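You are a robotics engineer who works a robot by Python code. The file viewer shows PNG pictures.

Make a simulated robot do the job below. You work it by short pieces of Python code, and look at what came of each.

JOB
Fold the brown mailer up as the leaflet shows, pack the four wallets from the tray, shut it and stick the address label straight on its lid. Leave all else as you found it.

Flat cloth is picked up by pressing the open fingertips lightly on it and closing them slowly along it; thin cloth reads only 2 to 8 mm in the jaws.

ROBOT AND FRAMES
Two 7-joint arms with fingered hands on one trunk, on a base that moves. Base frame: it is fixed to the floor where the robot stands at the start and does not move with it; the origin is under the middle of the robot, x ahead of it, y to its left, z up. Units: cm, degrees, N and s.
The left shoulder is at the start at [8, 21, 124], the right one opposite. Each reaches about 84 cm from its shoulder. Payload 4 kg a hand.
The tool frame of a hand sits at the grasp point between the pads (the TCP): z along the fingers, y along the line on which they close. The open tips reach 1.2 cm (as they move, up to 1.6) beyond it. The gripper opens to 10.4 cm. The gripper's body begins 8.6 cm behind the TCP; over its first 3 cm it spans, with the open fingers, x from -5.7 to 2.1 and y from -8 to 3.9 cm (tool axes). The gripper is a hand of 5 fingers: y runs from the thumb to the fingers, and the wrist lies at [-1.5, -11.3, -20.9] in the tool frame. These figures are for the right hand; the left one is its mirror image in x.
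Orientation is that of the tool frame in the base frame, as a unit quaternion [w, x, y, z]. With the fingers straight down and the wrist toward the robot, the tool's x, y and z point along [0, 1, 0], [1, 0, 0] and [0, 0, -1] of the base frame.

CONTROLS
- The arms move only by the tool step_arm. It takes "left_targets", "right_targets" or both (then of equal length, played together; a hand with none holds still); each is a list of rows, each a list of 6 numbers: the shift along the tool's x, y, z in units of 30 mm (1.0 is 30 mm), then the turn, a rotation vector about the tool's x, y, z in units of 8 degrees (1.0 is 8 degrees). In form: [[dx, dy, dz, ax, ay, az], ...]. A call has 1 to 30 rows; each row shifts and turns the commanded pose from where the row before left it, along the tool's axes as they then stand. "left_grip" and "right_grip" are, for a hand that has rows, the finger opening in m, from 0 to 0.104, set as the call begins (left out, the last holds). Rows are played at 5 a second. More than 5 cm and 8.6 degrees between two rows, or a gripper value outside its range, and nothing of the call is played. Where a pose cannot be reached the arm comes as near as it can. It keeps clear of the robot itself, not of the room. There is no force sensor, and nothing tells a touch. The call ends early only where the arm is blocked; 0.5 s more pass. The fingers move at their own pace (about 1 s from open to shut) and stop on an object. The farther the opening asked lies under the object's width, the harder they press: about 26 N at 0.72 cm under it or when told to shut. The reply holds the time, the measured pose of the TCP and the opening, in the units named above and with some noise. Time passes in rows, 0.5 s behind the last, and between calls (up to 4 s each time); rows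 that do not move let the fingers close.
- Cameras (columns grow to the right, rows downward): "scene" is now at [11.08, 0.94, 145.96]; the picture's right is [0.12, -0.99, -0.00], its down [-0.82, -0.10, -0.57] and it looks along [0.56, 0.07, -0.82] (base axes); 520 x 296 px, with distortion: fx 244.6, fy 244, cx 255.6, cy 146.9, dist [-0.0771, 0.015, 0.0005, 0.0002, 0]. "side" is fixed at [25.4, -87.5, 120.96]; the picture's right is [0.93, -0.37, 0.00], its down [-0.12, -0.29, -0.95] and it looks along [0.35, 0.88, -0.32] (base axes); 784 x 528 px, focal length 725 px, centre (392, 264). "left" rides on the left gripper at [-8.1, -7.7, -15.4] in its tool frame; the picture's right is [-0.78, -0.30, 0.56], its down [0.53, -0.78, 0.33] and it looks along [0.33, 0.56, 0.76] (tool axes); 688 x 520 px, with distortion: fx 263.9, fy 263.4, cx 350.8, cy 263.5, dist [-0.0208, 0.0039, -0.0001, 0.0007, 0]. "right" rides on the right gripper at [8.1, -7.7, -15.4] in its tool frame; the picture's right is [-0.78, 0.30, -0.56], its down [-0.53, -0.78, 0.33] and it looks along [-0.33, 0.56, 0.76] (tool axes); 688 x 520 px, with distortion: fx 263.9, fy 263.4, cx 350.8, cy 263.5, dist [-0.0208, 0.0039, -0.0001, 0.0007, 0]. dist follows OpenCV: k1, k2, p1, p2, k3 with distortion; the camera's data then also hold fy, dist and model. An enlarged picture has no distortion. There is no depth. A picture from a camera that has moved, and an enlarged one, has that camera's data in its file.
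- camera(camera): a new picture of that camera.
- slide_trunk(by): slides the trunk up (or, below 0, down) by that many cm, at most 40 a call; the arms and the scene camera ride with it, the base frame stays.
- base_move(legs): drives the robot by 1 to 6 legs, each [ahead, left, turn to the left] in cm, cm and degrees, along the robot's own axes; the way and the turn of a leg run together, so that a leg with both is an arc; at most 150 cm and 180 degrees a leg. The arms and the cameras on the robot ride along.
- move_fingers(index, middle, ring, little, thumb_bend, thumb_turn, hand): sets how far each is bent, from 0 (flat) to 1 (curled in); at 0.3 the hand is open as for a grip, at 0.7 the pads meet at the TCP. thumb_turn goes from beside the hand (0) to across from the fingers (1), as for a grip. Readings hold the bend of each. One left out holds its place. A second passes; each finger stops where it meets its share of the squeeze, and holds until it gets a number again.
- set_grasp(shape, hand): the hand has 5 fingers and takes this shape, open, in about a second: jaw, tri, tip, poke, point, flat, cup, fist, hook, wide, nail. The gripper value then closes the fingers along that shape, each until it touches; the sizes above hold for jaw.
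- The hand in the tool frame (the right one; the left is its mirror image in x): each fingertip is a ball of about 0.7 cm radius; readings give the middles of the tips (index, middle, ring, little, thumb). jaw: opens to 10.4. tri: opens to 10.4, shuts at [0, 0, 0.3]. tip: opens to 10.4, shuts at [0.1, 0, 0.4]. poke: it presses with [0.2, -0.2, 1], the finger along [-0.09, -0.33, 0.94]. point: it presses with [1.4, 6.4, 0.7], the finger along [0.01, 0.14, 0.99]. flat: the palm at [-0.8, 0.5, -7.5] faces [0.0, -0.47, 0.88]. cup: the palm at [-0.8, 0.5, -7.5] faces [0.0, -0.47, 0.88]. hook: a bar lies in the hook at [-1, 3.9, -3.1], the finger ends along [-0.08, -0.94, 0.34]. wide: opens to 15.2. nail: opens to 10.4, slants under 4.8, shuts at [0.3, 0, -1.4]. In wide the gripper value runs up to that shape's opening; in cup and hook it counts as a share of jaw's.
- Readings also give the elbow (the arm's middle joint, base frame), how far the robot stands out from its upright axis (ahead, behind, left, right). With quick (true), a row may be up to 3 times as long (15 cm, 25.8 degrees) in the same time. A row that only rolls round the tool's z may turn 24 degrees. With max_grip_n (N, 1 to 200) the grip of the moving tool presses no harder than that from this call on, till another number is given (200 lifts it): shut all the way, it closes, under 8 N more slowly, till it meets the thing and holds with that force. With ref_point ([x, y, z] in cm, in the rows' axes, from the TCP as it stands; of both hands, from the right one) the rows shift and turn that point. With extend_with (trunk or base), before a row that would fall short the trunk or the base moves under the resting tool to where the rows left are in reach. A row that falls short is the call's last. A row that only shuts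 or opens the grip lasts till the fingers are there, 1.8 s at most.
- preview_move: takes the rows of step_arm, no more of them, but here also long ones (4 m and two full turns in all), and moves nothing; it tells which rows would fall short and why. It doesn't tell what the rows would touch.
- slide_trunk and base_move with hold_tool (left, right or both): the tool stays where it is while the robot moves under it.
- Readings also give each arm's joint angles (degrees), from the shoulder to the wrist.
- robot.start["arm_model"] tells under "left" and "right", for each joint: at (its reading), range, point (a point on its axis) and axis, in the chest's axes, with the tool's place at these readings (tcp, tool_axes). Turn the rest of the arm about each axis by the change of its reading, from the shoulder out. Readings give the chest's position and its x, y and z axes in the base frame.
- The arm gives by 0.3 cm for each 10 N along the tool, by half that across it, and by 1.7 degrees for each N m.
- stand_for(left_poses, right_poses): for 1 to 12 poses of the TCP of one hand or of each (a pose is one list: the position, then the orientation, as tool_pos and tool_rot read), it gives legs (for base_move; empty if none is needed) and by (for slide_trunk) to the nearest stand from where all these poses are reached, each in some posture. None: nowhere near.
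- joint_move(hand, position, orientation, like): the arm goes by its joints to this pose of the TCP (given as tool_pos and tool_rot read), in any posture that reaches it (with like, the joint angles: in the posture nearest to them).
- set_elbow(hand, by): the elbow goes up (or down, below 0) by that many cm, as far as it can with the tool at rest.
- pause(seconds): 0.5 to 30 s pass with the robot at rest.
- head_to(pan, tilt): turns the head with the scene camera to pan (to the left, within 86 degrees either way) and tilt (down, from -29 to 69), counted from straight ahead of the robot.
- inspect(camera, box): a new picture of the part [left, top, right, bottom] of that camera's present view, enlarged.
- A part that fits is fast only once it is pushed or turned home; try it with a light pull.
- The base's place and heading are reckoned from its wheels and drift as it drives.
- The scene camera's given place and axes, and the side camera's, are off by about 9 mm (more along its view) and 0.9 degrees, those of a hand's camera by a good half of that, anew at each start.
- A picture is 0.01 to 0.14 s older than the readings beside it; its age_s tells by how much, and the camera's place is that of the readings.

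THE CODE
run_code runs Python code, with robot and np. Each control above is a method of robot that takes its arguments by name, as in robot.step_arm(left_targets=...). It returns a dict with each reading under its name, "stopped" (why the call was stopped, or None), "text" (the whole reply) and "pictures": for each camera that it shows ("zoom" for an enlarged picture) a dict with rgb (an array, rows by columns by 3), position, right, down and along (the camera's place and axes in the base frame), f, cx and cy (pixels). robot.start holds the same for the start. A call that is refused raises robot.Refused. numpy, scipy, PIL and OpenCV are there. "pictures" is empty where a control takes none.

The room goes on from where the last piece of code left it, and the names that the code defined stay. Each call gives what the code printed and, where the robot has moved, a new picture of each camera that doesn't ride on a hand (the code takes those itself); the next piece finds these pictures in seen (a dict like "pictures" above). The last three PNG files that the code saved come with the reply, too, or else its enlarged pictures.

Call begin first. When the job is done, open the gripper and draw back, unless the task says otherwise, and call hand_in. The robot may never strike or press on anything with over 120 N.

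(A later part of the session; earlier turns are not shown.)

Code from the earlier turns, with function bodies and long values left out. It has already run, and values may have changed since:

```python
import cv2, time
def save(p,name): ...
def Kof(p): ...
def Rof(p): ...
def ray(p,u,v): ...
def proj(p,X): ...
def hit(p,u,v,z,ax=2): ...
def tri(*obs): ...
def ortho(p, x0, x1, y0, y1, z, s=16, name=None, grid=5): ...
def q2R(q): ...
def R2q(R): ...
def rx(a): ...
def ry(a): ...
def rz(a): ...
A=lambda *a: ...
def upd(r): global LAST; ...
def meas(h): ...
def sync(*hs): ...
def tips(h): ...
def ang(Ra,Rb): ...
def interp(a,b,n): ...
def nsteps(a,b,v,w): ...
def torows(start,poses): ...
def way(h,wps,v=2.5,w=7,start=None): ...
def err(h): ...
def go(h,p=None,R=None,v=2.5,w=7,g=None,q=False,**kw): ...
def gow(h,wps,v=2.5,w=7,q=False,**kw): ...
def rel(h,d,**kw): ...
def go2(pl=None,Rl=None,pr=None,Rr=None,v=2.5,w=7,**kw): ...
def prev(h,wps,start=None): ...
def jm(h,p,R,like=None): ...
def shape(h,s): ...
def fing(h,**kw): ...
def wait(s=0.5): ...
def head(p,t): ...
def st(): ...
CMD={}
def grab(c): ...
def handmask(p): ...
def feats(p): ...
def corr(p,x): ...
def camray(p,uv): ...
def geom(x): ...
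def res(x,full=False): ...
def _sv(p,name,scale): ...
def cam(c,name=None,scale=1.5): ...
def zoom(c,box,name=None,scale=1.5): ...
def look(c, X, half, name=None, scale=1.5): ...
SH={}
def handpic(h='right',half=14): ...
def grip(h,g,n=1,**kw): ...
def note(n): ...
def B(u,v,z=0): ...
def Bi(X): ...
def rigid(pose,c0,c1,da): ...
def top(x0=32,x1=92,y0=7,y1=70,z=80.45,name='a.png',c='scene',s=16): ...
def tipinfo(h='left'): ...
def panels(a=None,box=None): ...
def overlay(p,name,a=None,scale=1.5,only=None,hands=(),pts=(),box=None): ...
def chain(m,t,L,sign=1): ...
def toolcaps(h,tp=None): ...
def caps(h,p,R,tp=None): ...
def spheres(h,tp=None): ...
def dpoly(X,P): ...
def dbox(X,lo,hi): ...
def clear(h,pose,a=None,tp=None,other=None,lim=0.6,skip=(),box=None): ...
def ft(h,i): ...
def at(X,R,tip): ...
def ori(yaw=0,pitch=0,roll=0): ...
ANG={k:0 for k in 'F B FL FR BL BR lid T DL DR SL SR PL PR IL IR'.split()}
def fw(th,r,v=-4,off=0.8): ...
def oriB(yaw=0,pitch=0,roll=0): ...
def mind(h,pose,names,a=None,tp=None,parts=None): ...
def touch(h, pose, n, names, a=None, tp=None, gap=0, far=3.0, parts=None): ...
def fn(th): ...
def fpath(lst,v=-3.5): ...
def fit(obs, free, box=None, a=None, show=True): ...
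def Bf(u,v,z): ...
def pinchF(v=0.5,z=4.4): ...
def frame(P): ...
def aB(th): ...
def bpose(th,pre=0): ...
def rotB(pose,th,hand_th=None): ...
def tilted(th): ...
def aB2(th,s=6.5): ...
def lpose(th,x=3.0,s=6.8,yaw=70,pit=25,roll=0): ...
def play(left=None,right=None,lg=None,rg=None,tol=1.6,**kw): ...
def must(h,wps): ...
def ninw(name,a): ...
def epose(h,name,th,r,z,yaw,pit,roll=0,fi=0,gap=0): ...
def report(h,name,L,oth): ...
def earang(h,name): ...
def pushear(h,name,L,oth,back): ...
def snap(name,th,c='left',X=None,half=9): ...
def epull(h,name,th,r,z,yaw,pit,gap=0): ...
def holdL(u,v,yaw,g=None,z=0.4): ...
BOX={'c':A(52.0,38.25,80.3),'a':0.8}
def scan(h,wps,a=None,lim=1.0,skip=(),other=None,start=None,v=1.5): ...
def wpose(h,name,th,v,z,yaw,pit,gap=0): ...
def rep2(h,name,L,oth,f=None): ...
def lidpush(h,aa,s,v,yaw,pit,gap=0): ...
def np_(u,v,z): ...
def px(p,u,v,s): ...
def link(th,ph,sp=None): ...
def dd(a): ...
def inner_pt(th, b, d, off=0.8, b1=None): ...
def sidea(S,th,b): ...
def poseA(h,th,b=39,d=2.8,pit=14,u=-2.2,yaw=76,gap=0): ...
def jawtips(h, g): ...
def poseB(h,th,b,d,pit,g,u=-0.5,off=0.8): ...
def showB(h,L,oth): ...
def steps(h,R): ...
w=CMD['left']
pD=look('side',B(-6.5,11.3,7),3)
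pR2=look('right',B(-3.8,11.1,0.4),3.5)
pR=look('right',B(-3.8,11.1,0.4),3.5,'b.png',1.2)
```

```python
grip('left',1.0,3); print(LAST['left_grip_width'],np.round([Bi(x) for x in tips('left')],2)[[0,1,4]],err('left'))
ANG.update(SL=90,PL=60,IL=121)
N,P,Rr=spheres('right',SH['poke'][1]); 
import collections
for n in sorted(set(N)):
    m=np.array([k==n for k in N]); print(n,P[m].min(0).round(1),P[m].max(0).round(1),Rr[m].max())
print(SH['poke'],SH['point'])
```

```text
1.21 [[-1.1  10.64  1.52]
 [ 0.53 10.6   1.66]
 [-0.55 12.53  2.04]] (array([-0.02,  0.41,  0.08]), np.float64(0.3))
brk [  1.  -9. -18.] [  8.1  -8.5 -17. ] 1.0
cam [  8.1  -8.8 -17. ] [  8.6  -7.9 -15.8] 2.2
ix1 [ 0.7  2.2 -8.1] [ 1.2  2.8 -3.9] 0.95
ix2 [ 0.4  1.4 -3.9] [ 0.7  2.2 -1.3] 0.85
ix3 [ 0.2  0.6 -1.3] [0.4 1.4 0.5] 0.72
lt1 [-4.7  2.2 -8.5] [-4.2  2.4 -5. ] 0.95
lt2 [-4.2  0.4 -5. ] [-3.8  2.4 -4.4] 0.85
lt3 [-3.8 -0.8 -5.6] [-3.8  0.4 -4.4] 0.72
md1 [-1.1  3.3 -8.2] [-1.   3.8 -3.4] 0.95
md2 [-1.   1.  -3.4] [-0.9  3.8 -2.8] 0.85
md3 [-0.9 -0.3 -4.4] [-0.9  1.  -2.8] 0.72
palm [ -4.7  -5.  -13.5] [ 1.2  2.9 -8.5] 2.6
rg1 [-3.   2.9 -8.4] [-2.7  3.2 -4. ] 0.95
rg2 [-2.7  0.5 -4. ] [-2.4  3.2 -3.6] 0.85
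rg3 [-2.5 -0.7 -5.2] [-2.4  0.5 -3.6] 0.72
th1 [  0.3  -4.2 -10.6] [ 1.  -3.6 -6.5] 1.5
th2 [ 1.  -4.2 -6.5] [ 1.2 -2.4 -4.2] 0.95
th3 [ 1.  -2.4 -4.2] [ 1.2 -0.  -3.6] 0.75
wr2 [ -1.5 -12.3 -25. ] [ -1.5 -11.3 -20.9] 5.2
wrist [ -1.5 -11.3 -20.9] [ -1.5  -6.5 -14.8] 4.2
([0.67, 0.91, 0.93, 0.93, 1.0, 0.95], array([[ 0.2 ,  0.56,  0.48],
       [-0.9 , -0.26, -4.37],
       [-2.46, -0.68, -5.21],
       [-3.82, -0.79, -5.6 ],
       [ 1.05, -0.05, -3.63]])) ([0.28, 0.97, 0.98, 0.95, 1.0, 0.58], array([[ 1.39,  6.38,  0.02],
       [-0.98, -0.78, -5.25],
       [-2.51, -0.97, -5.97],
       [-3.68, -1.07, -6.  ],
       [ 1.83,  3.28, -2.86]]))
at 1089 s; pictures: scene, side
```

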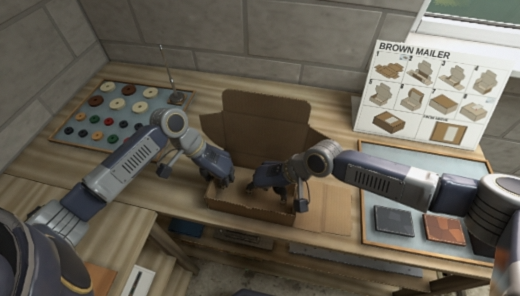

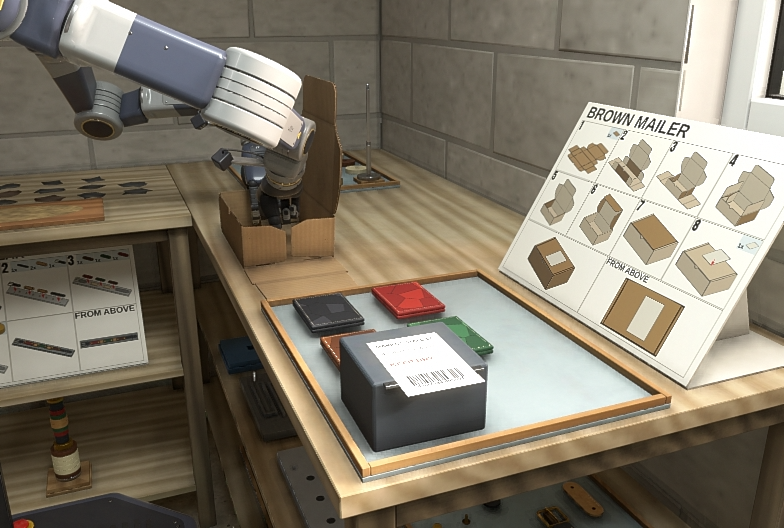

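```python
def handX(h,pose,tp=None):
    N,P,Rr=spheres(h,tp); return N,pose[0]+P@pose[1].T,Rr
def hgap(h,pose,tp,h2,pose2,tp2=None):
    N,X,R=handX(h,pose,tp); N2,X2,R2=handX(h2,pose2,tp2)
    D=np.linalg.norm(X[:,None]-X2[None],axis=2)-R[:,None]-R2[None]; i,j=np.unravel_index(D.argmin(),D.shape); return round(D[i,j],1),N[i],N2[j]
tpk=SH['poke'][1]; ml=meas('left'); print(ori(0,0,10)[:,2])
for u in (-5.8,-6.5):
  for yaw in (20,35,50,65,80):
    for pit,roll in ((17,0),(17,8),(17,-8),(25,0),(25,8),(25,-8)):
        w=at(B(u,11.25,8.55),oriB(yaw,pit,roll),tpk[0])
        ax=w[1]@(A(1.2,2.8,-8.1)-tpk[0]); ax/=np.linalg.norm(ax)
        print(u,yaw,pit,roll,hgap('right',w,tpk,'left',ml),'axis',ax.round(2),'wrist',(w[0]+w[1]@A(-1.5,-11.3,-20.9)).round(0))
```

```text
[ 0.    0.17 -0.98]
-5.8 20 17 0 (np.float64(-0.1), np.str_('md1'), np.str_('palm')) axis [-0.08  0.09  0.99] wrist [ 30.  42. 106.]
-5.8 20 17 8 (np.float64(-0.3), np.str_('md1'), np.str_('palm')) axis [-0.03 -0.04  1.  ] wrist [ 31.  39. 105.]
-5.8 20 17 -8 (np.float64(0.1), np.str_('md1'), np.str_('palm')) axis [-0.11  0.22  0.97] wrist [ 29.  44. 106.]
-5.8 20 25 0 (np.float64(0.6), np.str_('md1'), np.str_('palm')) axis [-0.21  0.05  0.98] wrist [ 28.  41. 103.]
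-5.8 20 25 8 (np.float64(0.4), np.str_('md1'), np.str_('palm')) axis [-0.16 -0.08  0.98] wrist [ 29.  38. 103.]
-5.8 20 25 -8 (np.float64(0.8), np.str_('md1'), np.str_('palm')) axis [-0.24  0.17  0.95] wrist [ 27.  44. 103.]
-5.8 35 17 0 (np.float64(-0.1), np.str_('md1'), np.str_('palm')) axis [-0.1   0.07  0.99] wrist [ 33.  38. 106.]
-5.8 35 17 8 (np.float64(-0.5), np.str_('md1'), np.str_('palm')) axis [-0.02 -0.04  1.  ] wrist [ 35.  35. 105.]
-5.8 35 17 -8 (np.float64(0.2), np.str_('md1'), np.str_('palm')) axis [-0.17  0.18  0.97] wrist [ 31.  40. 106.]
-5.8 35 25 0 (np.float64(0.5), np.str_('md1'), np.str_('palm')) axis [-0.21 -0.01  0.98] wrist [ 31.  36. 103.]
-5.8 35 25 8 (np.float64(0.1), np.str_('md1'), np.str_('palm')) axis [-0.14 -0.12  0.98] wrist [ 33.  34. 103.]
-5.8 35 25 -8 (np.float64(0.8), np.str_('md1'), np.str_('palm')) axis [-0.28  0.11  0.95] wrist [ 29.  39. 103.]
-5.8 50 17 0 (np.float64(-0.4), np.str_('rg1'), np.str_('palm')) axis [-0.11  0.04  0.99] wrist [ 36.  35. 106.]
-5.8 50 17 8 (np.float64(-0.9), np.str_('rg1'), np.str_('palm')) axis [-0.01 -0.05  1.  ] wrist [ 39.  33. 105.]
-5.8 50 17 -8 (np.float64(0.1), np.str_('rg1'), np.str_('palm')) axis [-0.21  0.13  0.97] wrist [ 34.  36. 106.]
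-5.8 50 25 0 (np.float64(0.2), np.str_('rg1'), np.str_('palm')) axis [-0.2  -0.06  0.98] wrist [ 35.  33. 103.]
-5.8 50 25 8 (np.float64(-0.3), np.str_('rg1'), np.str_('palm')) axis [-0.1  -0.15  0.98] wrist [ 37.  31. 103.]
-5.8 50 25 -8 (np.float64(0.7), np.str_('rg1'), np.str_('palm')) axis [-0.3   0.03  0.95] wrist [ 32.  35. 103.]
-5.8 65 17 0 (np.float64(-0.8), np.str_('rg1'), np.str_('palm')) axis [-0.12  0.01  0.99] wrist [ 40.  32. 106.]
-5.8 65 17 8 (np.float64(-1.4), np.str_('rg1'), np.str_('palm')) axis [ 0.   -0.05  1.  ] wrist [ 43.  31. 105.]
-5.8 65 17 -8 (np.float64(-0.1), np.str_('rg1'), np.str_('palm')) axis [-0.24  0.07  0.97] wrist [ 38.  34. 106.]
-5.8 65 25 0 (np.float64(-0.3), np.str_('rg1'), np.str_('palm')) axis [-0.18 -0.11  0.98] wrist [ 39.  30. 103.]
-5.8 65 25 8 (np.float64(-0.9), np.str_('rg1'), np.str_('palm')) axis [-0.06 -0.17  0.98] wrist [ 42.  29. 103.]
-5.8 65 25 -8 (np.float64(0.4), np.str_('rg1'), np.str_('palm')) axis [-0.29 -0.05  0.95] wrist [ 37.  32. 103.]
-5.8 80 17 0 (np.float64(-0.8), np.str_('lt1'), np.str_('palm')) axis [-0.12 -0.02  0.99] wrist [ 45.  31. 106.]
-5.8 80 17 8 (np.float64(-1.5), np.str_('rg1'), np.str_('palm')) axis [ 0.01 -0.05  1.  ] wrist [ 48.  31. 105.]
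-5.8 80 17 -8 (np.float64(-0.1), np.str_('lt1'), np.str_('palm')) axis [-0.25  0.01  0.97] wrist [ 42.  32. 106.]
-5.8 80 25 0 (np.float64(-0.6), np.str_('rg1'), np.str_('palm')) axis [-0.14 -0.16  0.98] wrist [ 44.  29. 103.]
-5.8 80 25 8 (np.float64(-1.3), np.str_('rg1'), np.str_('palm')) axis [-0.01 -0.18  0.98] wrist [ 47.  29. 103.]
-5.8 80 25 -8 (np.float64(0.2), np.str_('rg1'), np.str_('palm')) axis [-0.27 -0.12  0.95] wrist [ 41.  30. 103.]
-6.5 20 17 0 (np.float64(0.6), np.str_('md1'), np.str_('palm')) axis [-0.08  0.09  0.99] wrist [ 30.  42. 106.]
-6.5 20 17 8 (np.float64(0.3), np.str_('md1'), np.str_('palm')) axis [-0.03 -0.04  1.  ] wrist [ 31.  39. 105.]
-6.5 20 17 -8 (np.float64(0.8), np.str_('md1'), np.str_('palm')) axis [-0.11  0.22  0.97] wrist [ 29.  44. 106.]
-6.5 20 25 0 (np.float64(1.3), np.str_('md1'), np.str_('palm')) axis [-0.21  0.05  0.98] wrist [ 28.  41. 103.]
-6.5 20 25 8 (np.float64(1.0), np.str_('md1'), np.str_('palm')) axis [-0.16 -0.08  0.98] wrist [ 29.  38. 103.]
-6.5 20 25 -8 (np.float64(1.5), np.str_('palm'), np.str_('cam')) axis [-0.24  0.17  0.95] wrist [ 27.  44. 103.]
-6.5 35 17 0 (np.float64(0.5), np.str_('md1'), np.str_('palm')) axis [-0.1   0.07  0.99] wrist [ 32.  38. 106.]
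-6.5 35 17 8 (np.float64(0.2), np.str_('md1'), np.str_('palm')) axis [-0.02 -0.04  1.  ] wrist [ 34.  35. 105.]
-6.5 35 17 -8 (np.float64(0.9), np.str_('md1'), np.str_('palm')) axis [-0.17  0.18  0.97] wrist [ 30.  40. 106.]
-6.5 35 25 0 (np.float64(1.1), np.str_('md1'), np.str_('palm')) axis [-0.21 -0.01  0.98] wrist [ 30.  36. 103.]
-6.5 35 25 8 (np.float64(0.8), np.str_('md1'), np.str_('palm')) axis [-0.14 -0.12  0.98] wrist [ 32.  34. 103.]
-6.5 35 25 -8 (np.float64(1.5), np.str_('md1'), np.str_('palm')) axis [-0.28  0.11  0.95] wrist [ 29.  39. 103.]
-6.5 50 17 0 (np.float64(0.2), np.str_('rg1'), np.str_('palm')) axis [-0.11  0.04  0.99] wrist [ 35.  35. 106.]
-6.5 50 17 8 (np.float64(-0.4), np.str_('rg1'), np.str_('palm')) axis [-0.01 -0.05  1.  ] wrist [ 38.  33. 105.]
-6.5 50 17 -8 (np.float64(0.7), np.str_('rg1'), np.str_('palm')) axis [-0.21  0.13  0.97] wrist [ 33.  36. 106.]
-6.5 50 25 0 (np.float64(0.7), np.str_('rg1'), np.str_('palm')) axis [-0.2  -0.06  0.98] wrist [ 34.  33. 103.]
-6.5 50 25 8 (np.float64(0.2), np.str_('rg1'), np.str_('palm')) axis [-0.1  -0.15  0.98] wrist [ 36.  31. 103.]
-6.5 50 25 -8 (np.float64(1.3), np.str_('rg1'), np.str_('palm')) axis [-0.3   0.03  0.95] wrist [ 32.  35. 103.]
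-6.5 65 17 0 (np.float64(-0.1), np.str_('rg1'), np.str_('palm')) axis [-0.12  0.01  0.99] wrist [ 40.  32. 106.]
-6.5 65 17 8 (np.float64(-0.8), np.str_('rg1'), np.str_('palm')) axis [ 0.   -0.05  1.  ] wrist [ 42.  31. 105.]
-6.5 65 17 -8 (np.float64(0.5), np.str_('rg1'), np.str_('palm')) axis [-0.24  0.07  0.97] wrist [ 37.  34. 106.]
-6.5 65 25 0 (np.float64(0.3), np.str_('rg1'), np.str_('palm')) axis [-0.18 -0.11  0.98] wrist [ 39.  30. 103.]
-6.5 65 25 8 (np.float64(-0.4), np.str_('rg1'), np.str_('palm')) axis [-0.06 -0.17  0.98] wrist [ 41.  29. 103.]
-6.5 65 25 -8 (np.float64(1.0), np.str_('rg1'), np.str_('palm')) axis [-0.29 -0.05  0.95] wrist [ 36.  32. 103.]
-6.5 80 17 0 (np.float64(-0.6), np.str_('lt1'), np.str_('palm')) axis [-0.12 -0.02  0.99] wrist [ 44.  31. 106.]
-6.5 80 17 8 (np.float64(-1.3), np.str_('lt1'), np.str_('palm')) axis [ 0.01 -0.05  1.  ] wrist [ 47.  31. 105.]
-6.5 80 17 -8 (np.float64(0.3), np.str_('lt1'), np.str_('palm')) axis [-0.25  0.01  0.97] wrist [ 41.  32. 106.]
-6.5 80 25 0 (np.float64(-0.1), np.str_('lt1'), np.str_('palm')) axis [-0.14 -0.16  0.98] wrist [ 44.  29. 103.]
-6.5 80 25 8 (np.float64(-0.9), np.str_('lt1'), np.str_('palm')) axis [-0.01 -0.18  0.98] wrist [ 47.  29. 103.]
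-6.5 80 25 -8 (np.float64(0.7), np.str_('lt1'), np.str_('palm')) axis [-0.27 -0.12  0.95] wrist [ 41.  30. 103.]
at 1089 s; pictures: none, as the robot has not moved
```

```python
tpj=jawtips('left',1.0)
wl=(B(1.1,11.55,2.45),oriB(-90,8))
print(clear('left',wl,tp=tpj,lim=1.0,skip=['IL','SL','PL','FL','BL']))
cands=[]
for u in (-6.0,):
  for yaw in (40,55,70):
    for pit,roll in ((17,0),(20,-3),(17,5)):
        w=at(B(u,11.3,8.55),oriB(yaw,pit,roll),tpk[0])
        print(u,yaw,pit,roll,hgap('right',w,tpk,'left',wl,tpj),clear('right',w,tp=tpk,lim=1.0))
grip('left',2.0,3)
gow('left',[(B(-0.5,11.5,2.45),oriB(-90,0)),(B(1.1,11.5,2.45),oriB(-90,8))],v=0.3,w=2,q=True)
grip('left',1.0,3); print(LAST['left_grip_width'],np.round([Bi(x) for x in tips('left')],2),err('left'))
pR=look('right',B(-3.8,11.1,0.4),3.5,'a.png',1.2)
```

```text
palm/DL:0.7 palm/lid:0.7
-6.0 40 17 0 (np.float64(1.5), np.str_('rg1'), np.str_('palm')) ix3/IL:0.1 ix3/PL:0.1 ix3/SL:0.5 ix3/FL:0.7
-6.0 40 20 -3 (np.float64(2.0), np.str_('rg1'), np.str_('palm')) ix3/IL:0.1 ix3/PL:0.1 ix3/SL:0.5 ix3/FL:0.7
-6.0 40 17 5 (np.float64(1.2), np.str_('rg1'), np.str_('palm')) ix3/IL:0.1 ix3/PL:0.1 ix3/SL:0.5 ix3/FL:0.7
-6.0 55 17 0 (np.float64(1.2), np.str_('rg1'), np.str_('palm')) ix3/IL:0.1 ix3/PL:0.1 ix3/SL:0.5 ix3/FL:0.7
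-6.0 55 20 -3 (np.float64(1.6), np.str_('rg1'), np.str_('palm')) ix3/IL:0.1 ix3/PL:0.1 ix3/SL:0.5 ix3/FL:0.7
-6.0 55 17 5 (np.float64(0.8), np.str_('rg1'), np.str_('palm')) ix3/IL:0.1 ix3/PL:0.1 ix3/SL:0.5 ix3/FL:0.7
-6.0 70 17 0 (np.float64(1.0), np.str_('lt1'), np.str_('palm')) ix3/IL:0.1 ix3/PL:0.1 ix3/SL:0.5 ix3/FL:0.7
-6.0 70 20 -3 (np.float64(1.4), np.str_('rg1'), np.str_('palm')) ix3/IL:0.1 ix3/PL:0.1 ix3/SL:0.5 ix3/FL:0.7
-6.0 70 17 5 (np.float64(0.5), np.str_('lt1'), np.str_('palm')) ix3/IL:0.1 ix3/PL:0.1 ix3/SL:0.5 ix3/FL:0.7
1.1 [[ 0.52 10.65  2.5 ]
 [ 2.17 10.57  2.48]
 [ 3.93 10.6   2.66]
 [ 5.39 10.65  3.96]
 [ 1.18 12.7   2.23]] (array([0.03, 0.27, 0.15]), np.float64(0.24))
at 1096 s; pictures: scene, side, a.png
```

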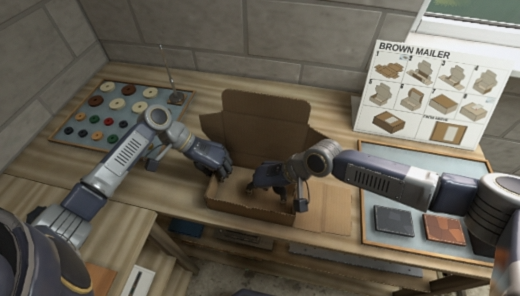

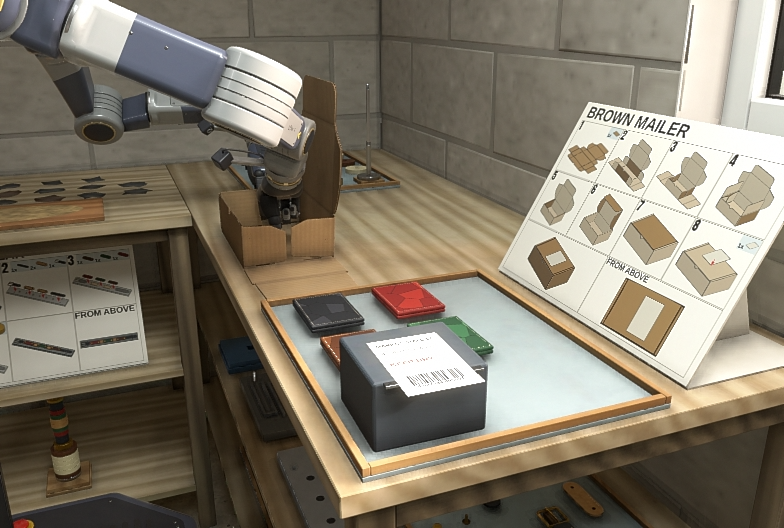

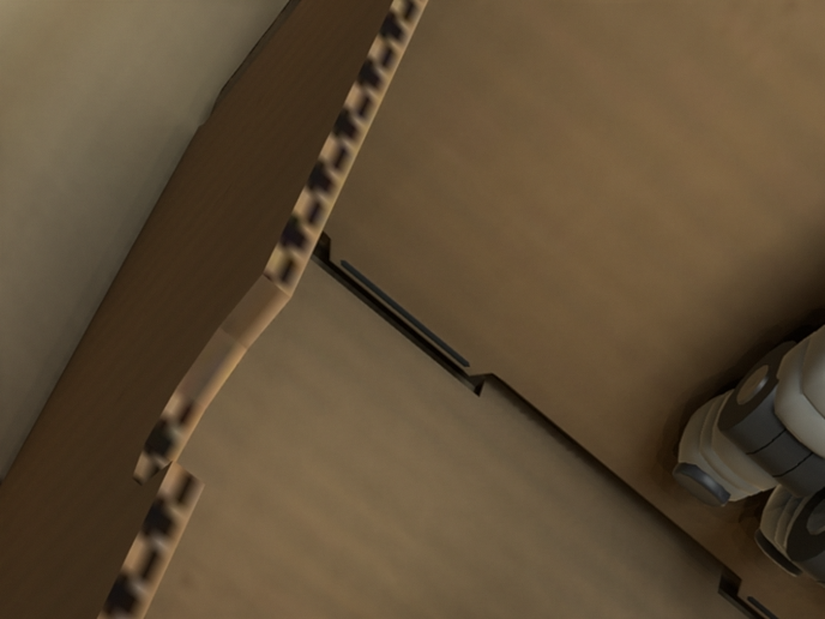

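```python
rel('right',[0,0,2.5],v=1,q=True); rel('right',[0,0,9],q=True)
shape('right','poke'); wait(1.0); print(LAST['right_fingertips'],LAST['right_bend'])
tk=ft('right',0).copy(); Rk=oriB(52,19,-2)
def pk(u,v,z): return at(B(u,v,z),Rk,tk)
P=[pk(-6.5,3,12),pk(-6.3,9,10.5),pk(-6,11.3,9.6)]
for w in P: print(hgap('right',w,None,'left',meas('left')),clear('right',w,lim=1.5))
print(prev('right',P+[pk(-6,11.3,7.0)])[:400])
```

```text
[[0.29, 0.0, 0.22], [-0.98, -0.39, -4.73], [-2.55, -0.73, -5.46], [-3.73, -0.89, -6.15], [0.61, -0.28, -4.1]] [0.71, 0.93, 0.95, 0.96, 1.0, 1.0]
(np.float64(6.8), np.str_('md1'), np.str_('palm')) 
(np.float64(3.0), np.str_('md1'), np.str_('palm')) 
(np.float64(1.7), np.str_('rg1'), np.str_('palm')) ix3/IL:1.1 ix3/PL:1.1
every row is in reach
right fingertips at the last pose, as now bent (base frame): [[46.2, 49.2, 87.2], [45.8, 47.0, 91.8], [46.6, 45.6, 92.5], [47.3, 44.5, 93.0], [44.8, 48.1, 91.2]]
at 1101 s; pictures: scene, side
```

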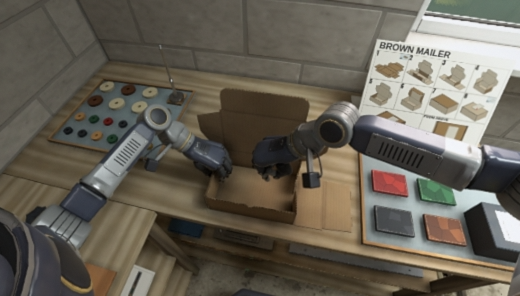

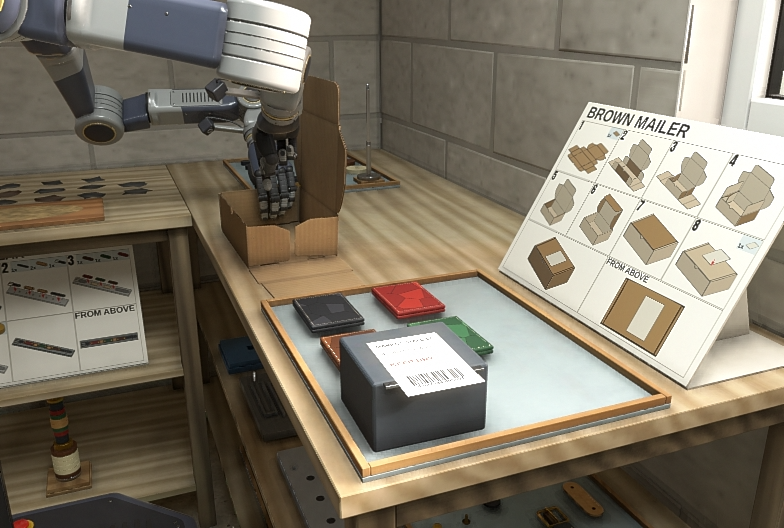

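```python
gow('right',P[:1],q=True)
pS=look('scene',B(0,-4,3),26); overlay(pS,'a.png',scale=2.6)
pR=look('right',B(-4,10,5),10); overlay(pR,'b.png',scale=1.6)
pL=look('left',B(-5,9,5),8); overlay(pL,'c.png',scale=1.6)
```

```text
at 1103 s; pictures: scene, side, a.png, b.png, c.png
```

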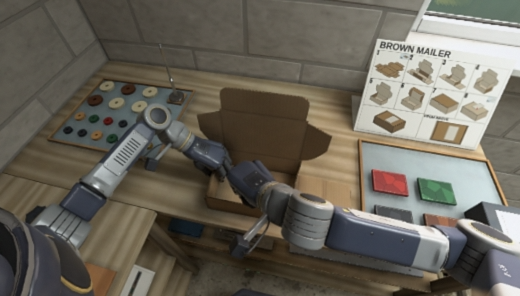

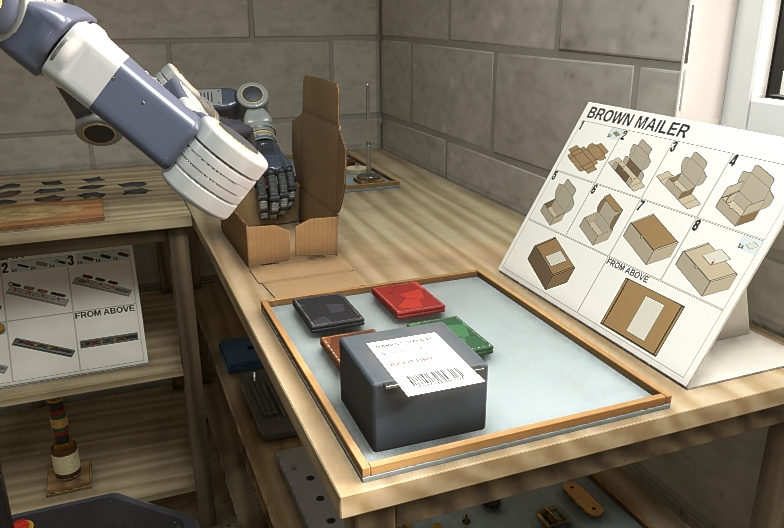

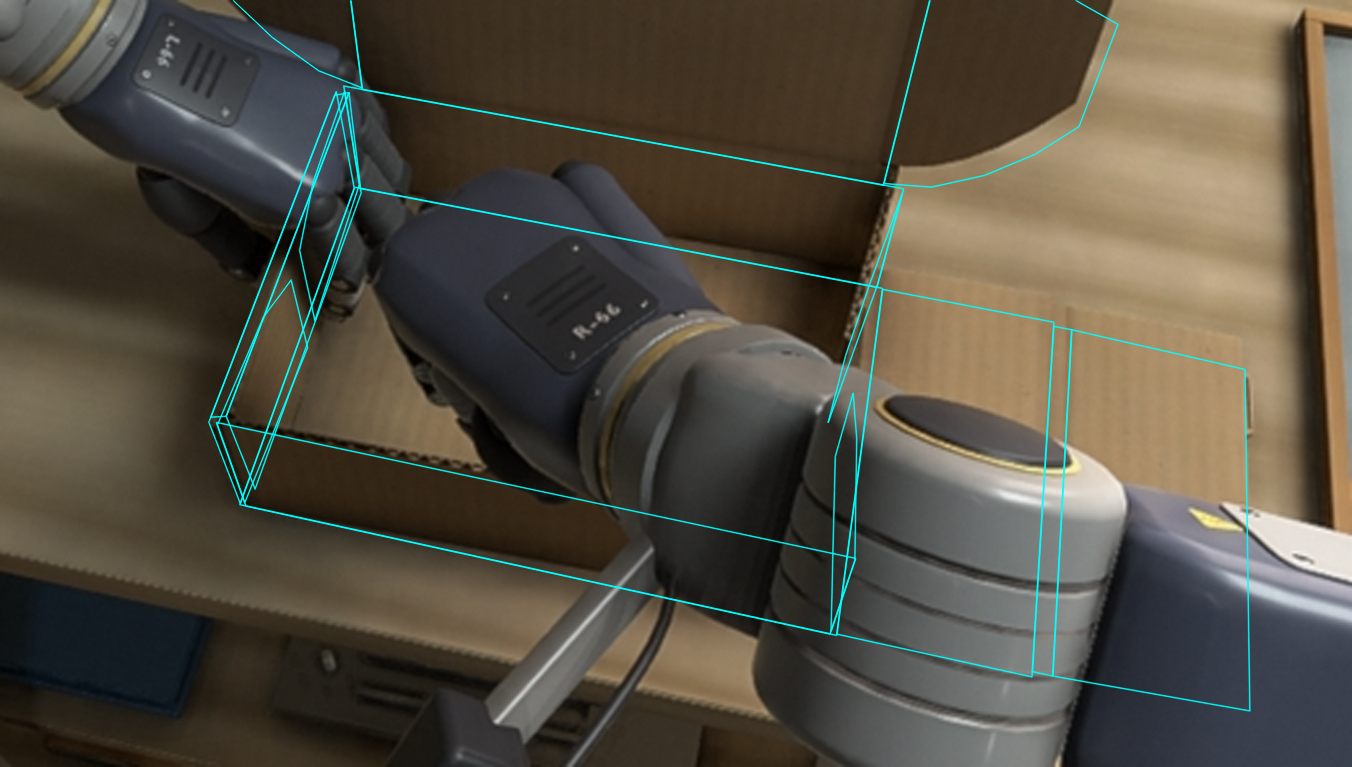

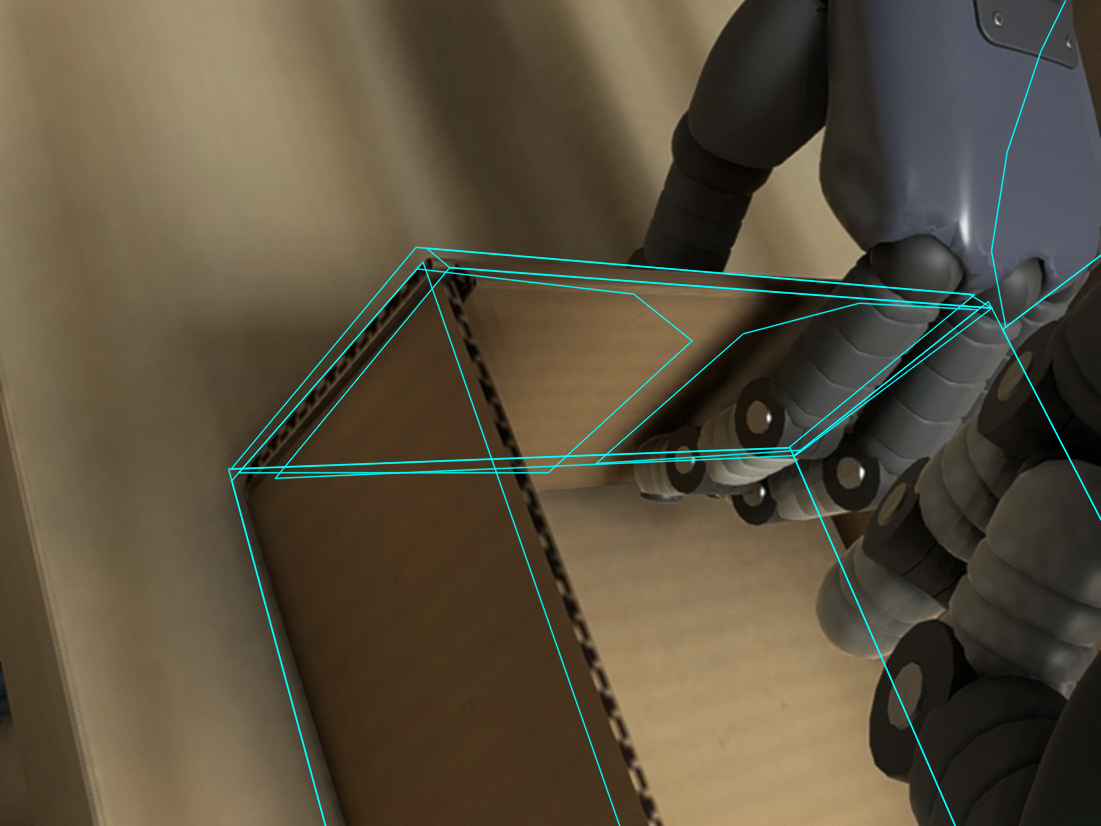

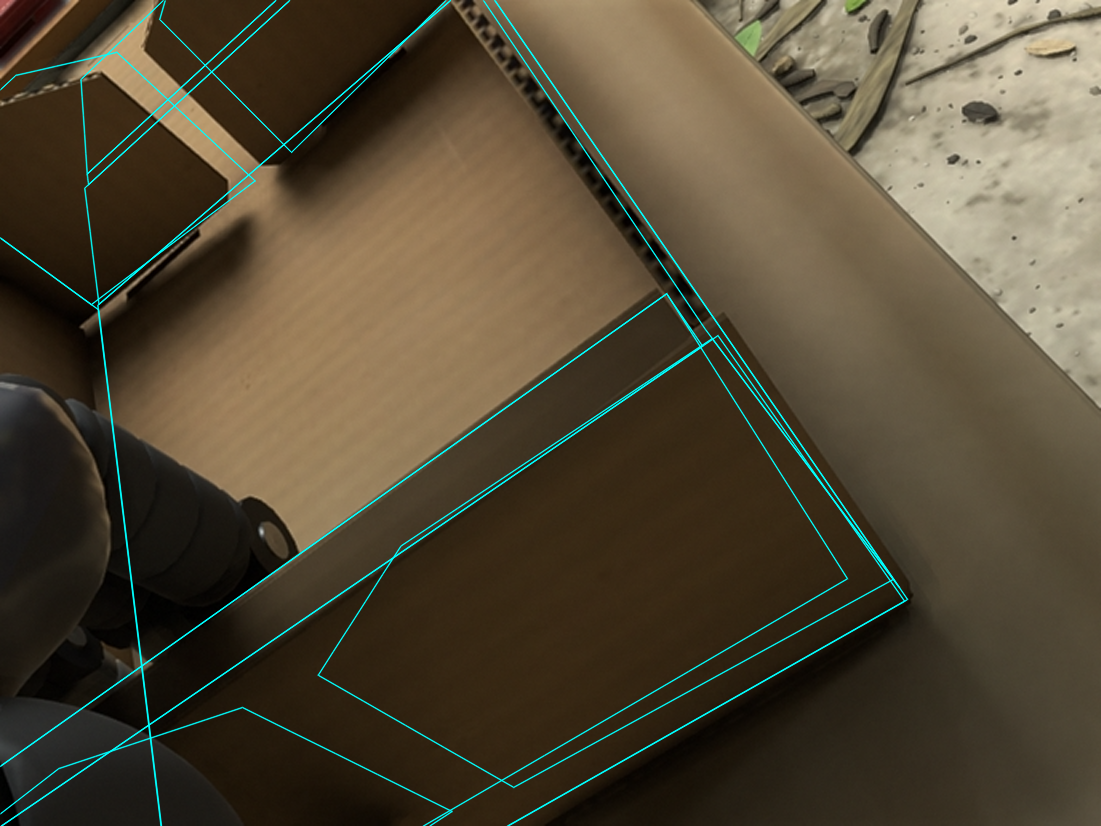

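```python
obs=[(pS,'IR',2,1241,337,2.6),(pS,'SR',2,1050,294,2.6),(pS,'SL',2,216,419,2.6),(pS,'B',1,898,166,2.6),(pR,'SL',2,428,260,1.6),(pR,'SL',3,240,484,1.6),(pL,'SL',2,724,314,1.6),(pL,'SL',3,912,594,1.6)]
bx,aa=fit(obs,['x','y','a']); BOX.update(bx)
print('ridge by right cam',Bi(hit(*px(pR,476,288,1.6),80.3+7.8)),'left cam',Bi(hit(*px(pL,658,288,1.6),80.3+7.8)))
Rk=oriB(50,19,-2)
gow('right',[pk(-6.3,9,10.5),pk(-6,11.25,9.3)],v=1,q=True); print(Bi(tips('right')[0]),err('right'))
pR=look('right',B(-6,11.2,8),4); overlay(pR,'b.png',scale=1.3,only=['PL','F'],pts=[tips('right')[0],B(*Bi(tips('right')[0])[:2],7.8)])
pL=look('left',B(-6,11.2,8),4); overlay(pL,'c.png',scale=1.3,only=['PL','F'],pts=[tips('right')[0],B(*Bi(tips('right')[0])[:2],7.8)])
```

```text
fit {'c': array([52.5 , 37.75, 80.3 ]), 'a': np.float64(1.7293598735491111)} {} res [0.16 0.13 0.13 0.09 0.09 0.08 0.22 0.28]
ridge by right cam [-7.17 10.97  7.8 ] left cam [-7.4  11.38  7.8 ]
[-6.05 11.4   9.14] (array([-0.06,  0.14, -0.16]), np.float64(0.52))
at 1106 s; pictures: scene, side, b.png, c.png
```

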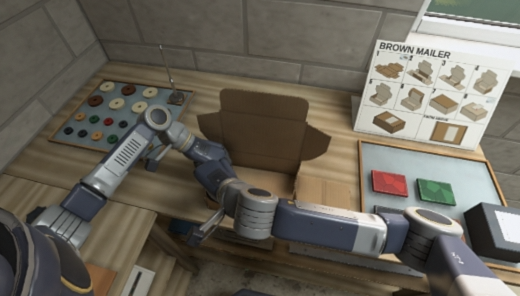

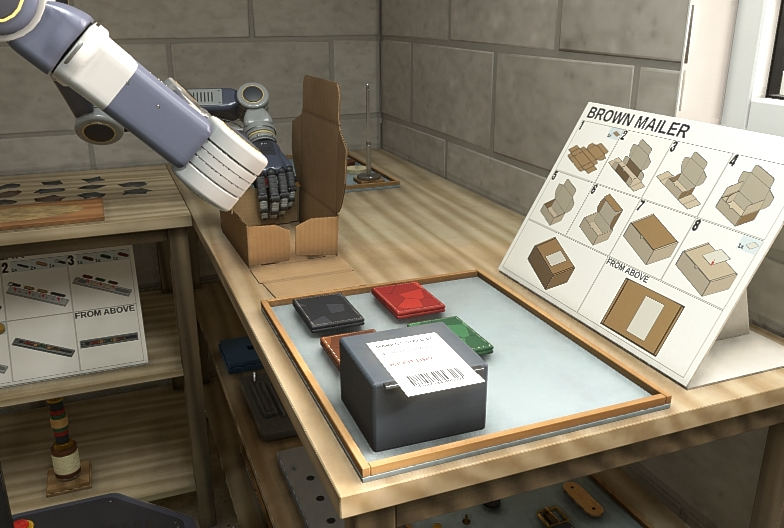

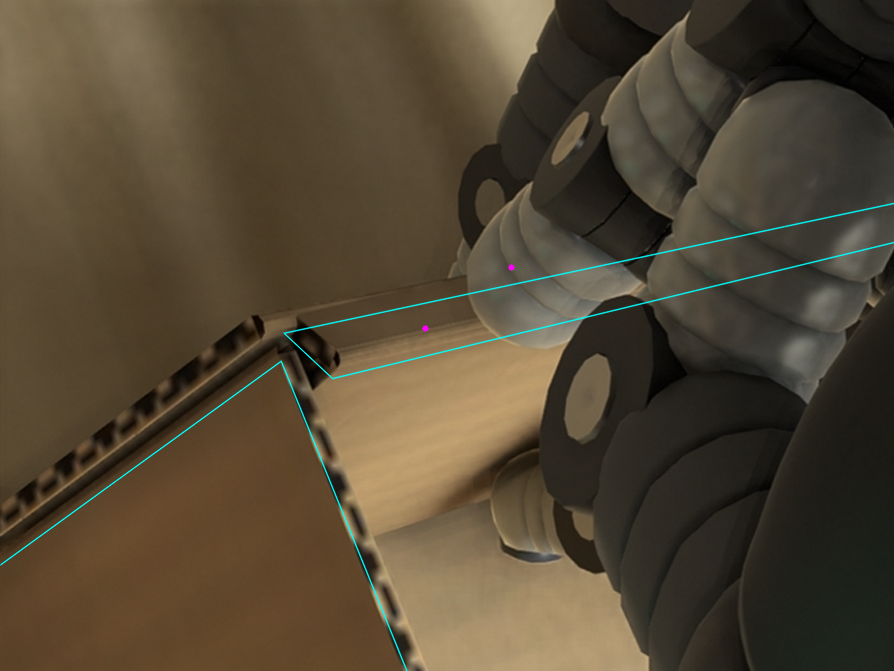

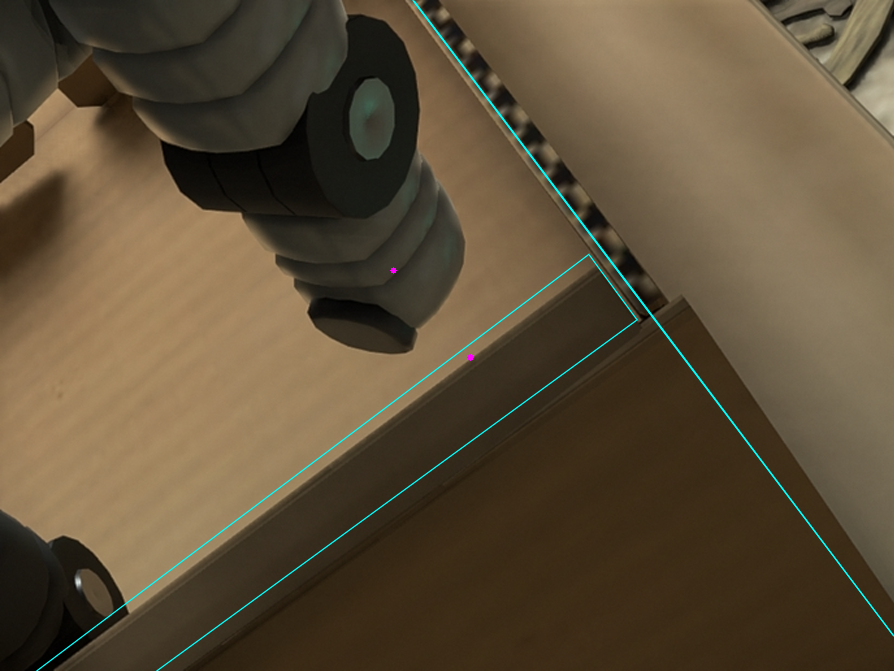

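```python
grip('left',1.25,2)
pL0=zoom('left',[344,200,459,287]) if False else None
for z in (8.4,8.0,7.6):
    gow('right',[pk(-6,11.35,z)],v=0.2,q=True); print(z,Bi(tips('right')[0]),err('right'),LAST['right_fingertips'][0],LAST['left_grip_width'])
pR=look('right',B(-5,11.2,5),6); overlay(pR,'b.png',scale=1.3,only=['PL','F'])
pL=look('left',B(-6,11.2,8),4); overlay(pL,'c.png',scale=1.3,only=['PL','F'])
```

```text
8.4 [-5.89 11.44  8.34] (array([ 0.11,  0.09, -0.06]), np.float64(0.52)) [0.29, 0.0, 0.22] 1.24
8.0 [-5.79 11.43  8.17] (array([0.12, 0.11, 0.27]), np.float64(0.57)) [0.2, 0.0, 0.33] 1.25
7.6 [-5.77 11.42  8.29] (array([0.08, 0.05, 0.72]), np.float64(0.55)) [0.19, 0.09, 0.29] 1.35
at 1109 s; pictures: scene, side, b.png, c.png
```

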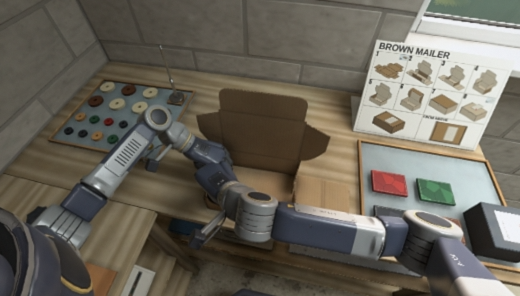

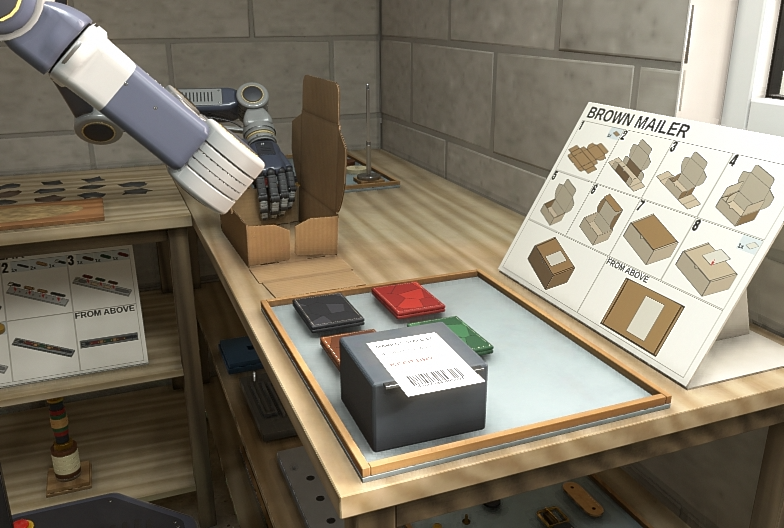

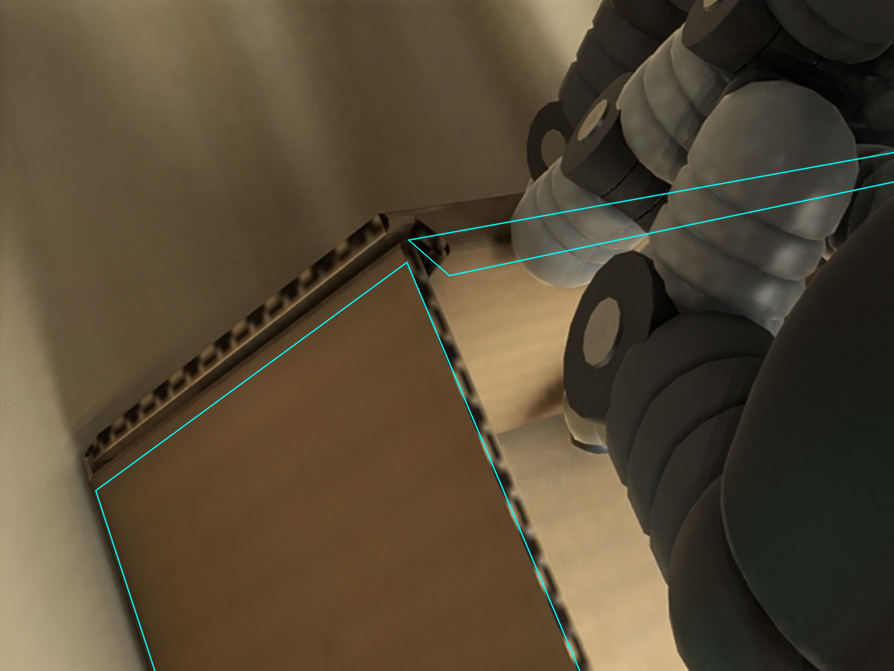

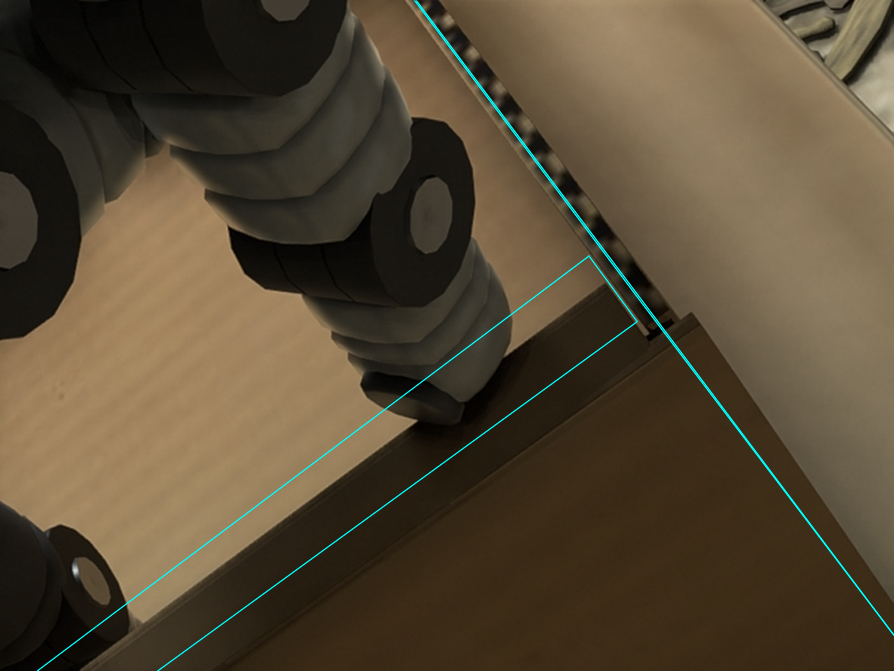

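```python
def ridge(tag):
    print(tag,Bi(tips('right')[0]),err('right')[0],LAST['right_fingertips'][0],LAST['left_grip_width'],np.round([Bi(x) for x in tips('left')],2)[[0,4]].tolist())
    p=look('left',B(-6.8,11.5,7.6),2); return cv2.resize(p['rgb'],(516,390))
ims=[ridge('now')]
grip('left',0.9,3); ims.append(ridge('g0.9'))
grip('left',0.3,3); ims.append(ridge('g0.3'))
gow('right',[pk(-6,11.35,7.1)],v=0.2,q=True); ims.append(ridge('z7.1'))
from PIL import Image
Image.fromarray(np.vstack([np.hstack(ims[:2]),np.hstack(ims[2:])])).save('a.png')
pR=look('right',B(-6.8,11.2,7),2.5,'b.png',1.3)
```

```text
now [-5.77 11.42  8.29] [0.08 0.05 0.72] [0.19, 0.09, 0.29] 1.35 [[0.49, 10.2, 2.36], [1.19, 12.89, 2.05]]
g0.9 [-5.75 11.38  8.17] [0.1  0.01 0.6 ] [0.19, 0.09, 0.29] 1.03 [[0.49, 10.5, 2.36], [1.19, 12.77, 2.06]]
g0.3 [-5.76 11.41  8.17] [0.09 0.04 0.6 ] [0.19, 0.09, 0.29] 0.66 [[0.59, 10.76, 2.37], [1.24, 12.62, 2.22]]
z7.1 [-5.79 11.46  8.18] [0.06 0.09 1.11] [0.19, 0.09, 0.29] 0.74 [[0.43, 10.94, 2.29], [1.14, 12.77, 2.1]]
at 1113 s; pictures: scene, side, a.png, b.png
```

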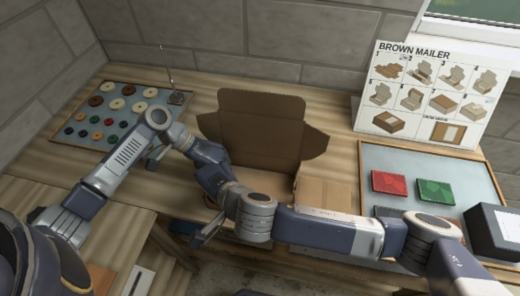

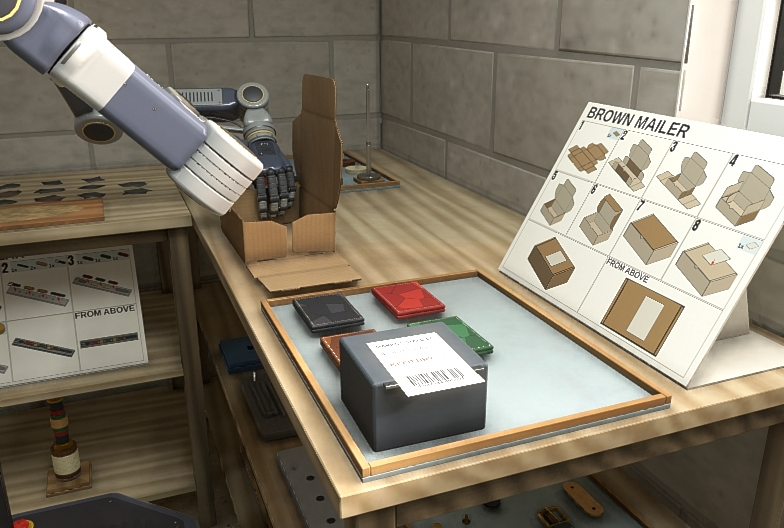

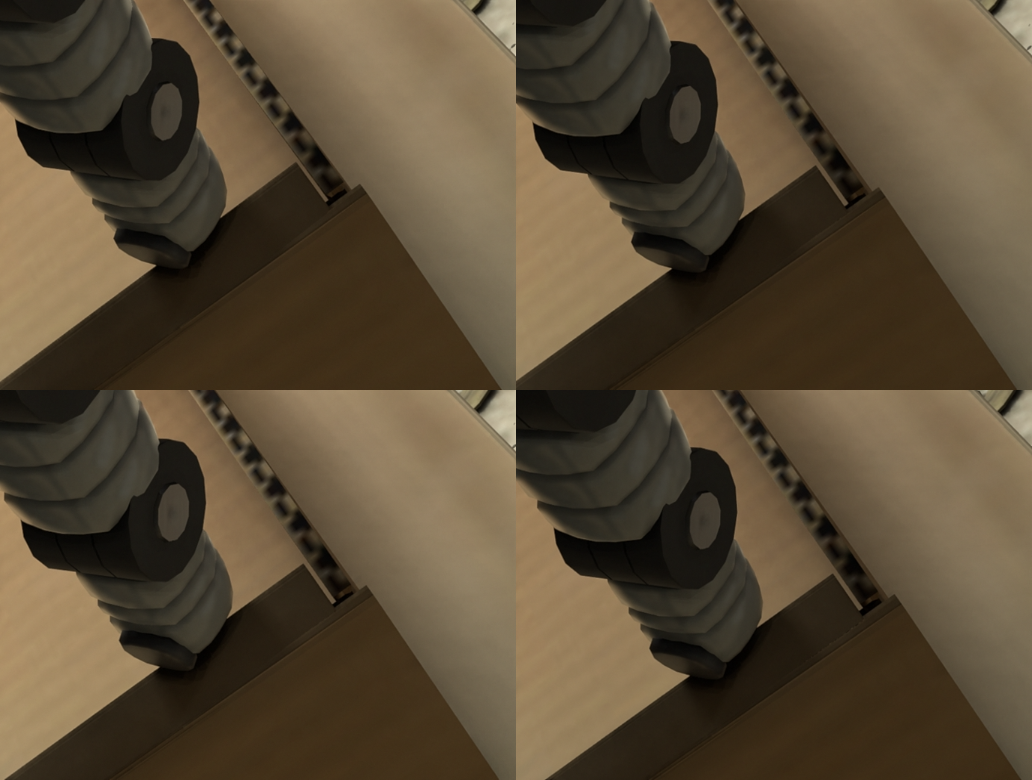

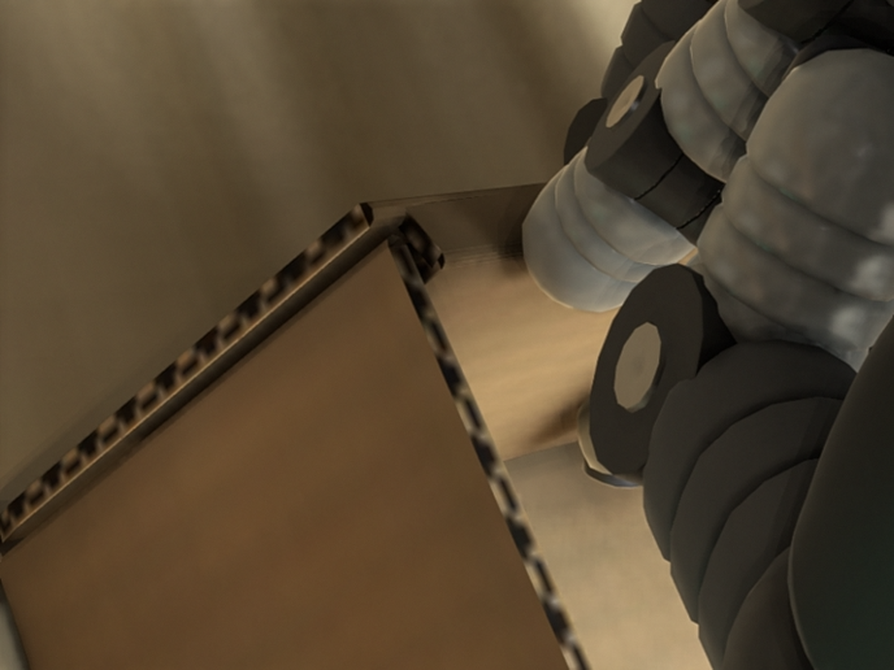

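```python
gow('right',[pk(-6,11.35,8.4),pk(-6,11.35,9.5)],v=0.3,q=True)
pR=look('right',B(-6.8,11.2,7),2.5,'c.png',1.3)
gow('right',[pk(-6.3,8,11),pk(-5,0,12)],v=1.5,q=True)
def campose(h,C,T,up=A(0,0,1)):
    # tool pose that puts the hand camera at C looking at T, tool as upright as may be
    s=1 if h=='right' else -1; cp=A(8.1*s,-7.7,-15.4); al=A(-0.33*s,0.56,0.76); al/=np.linalg.norm(al)
    d=T-C; d=d/np.linalg.norm(d); z=A(0,0,1)
    e2=z-al*(z@al); e2/=np.linalg.norm(e2); f2=-up+d*(up@d); f2/=np.linalg.norm(f2)
    R=np.stack([d,f2,np.cross(d,f2)],1)@np.stack([al,e2,np.cross(al,e2)],1).T
    return (C-R@cp,R)
wv=(B(0,-3.3,3.0),oriB(80)); print(clear('right',wv,lim=1.0))
gow('right',[(wv[0]+A(0,0,8),wv[1]),wv],q=True)
print(LAST['left_grip_width'])
pR=look('right',B(-3.8,11.1,0.4),3.5,'a.png',1.5)
pD=look('side',B(-4,11.3,5),3); overlay(pD,'b.png',sidea('L',90,180),scale=1.5,only=['F','IL','PL','SL'])
```

```text
0.71
at 1120 s; pictures: scene, side, c.png, a.png, b.png
```

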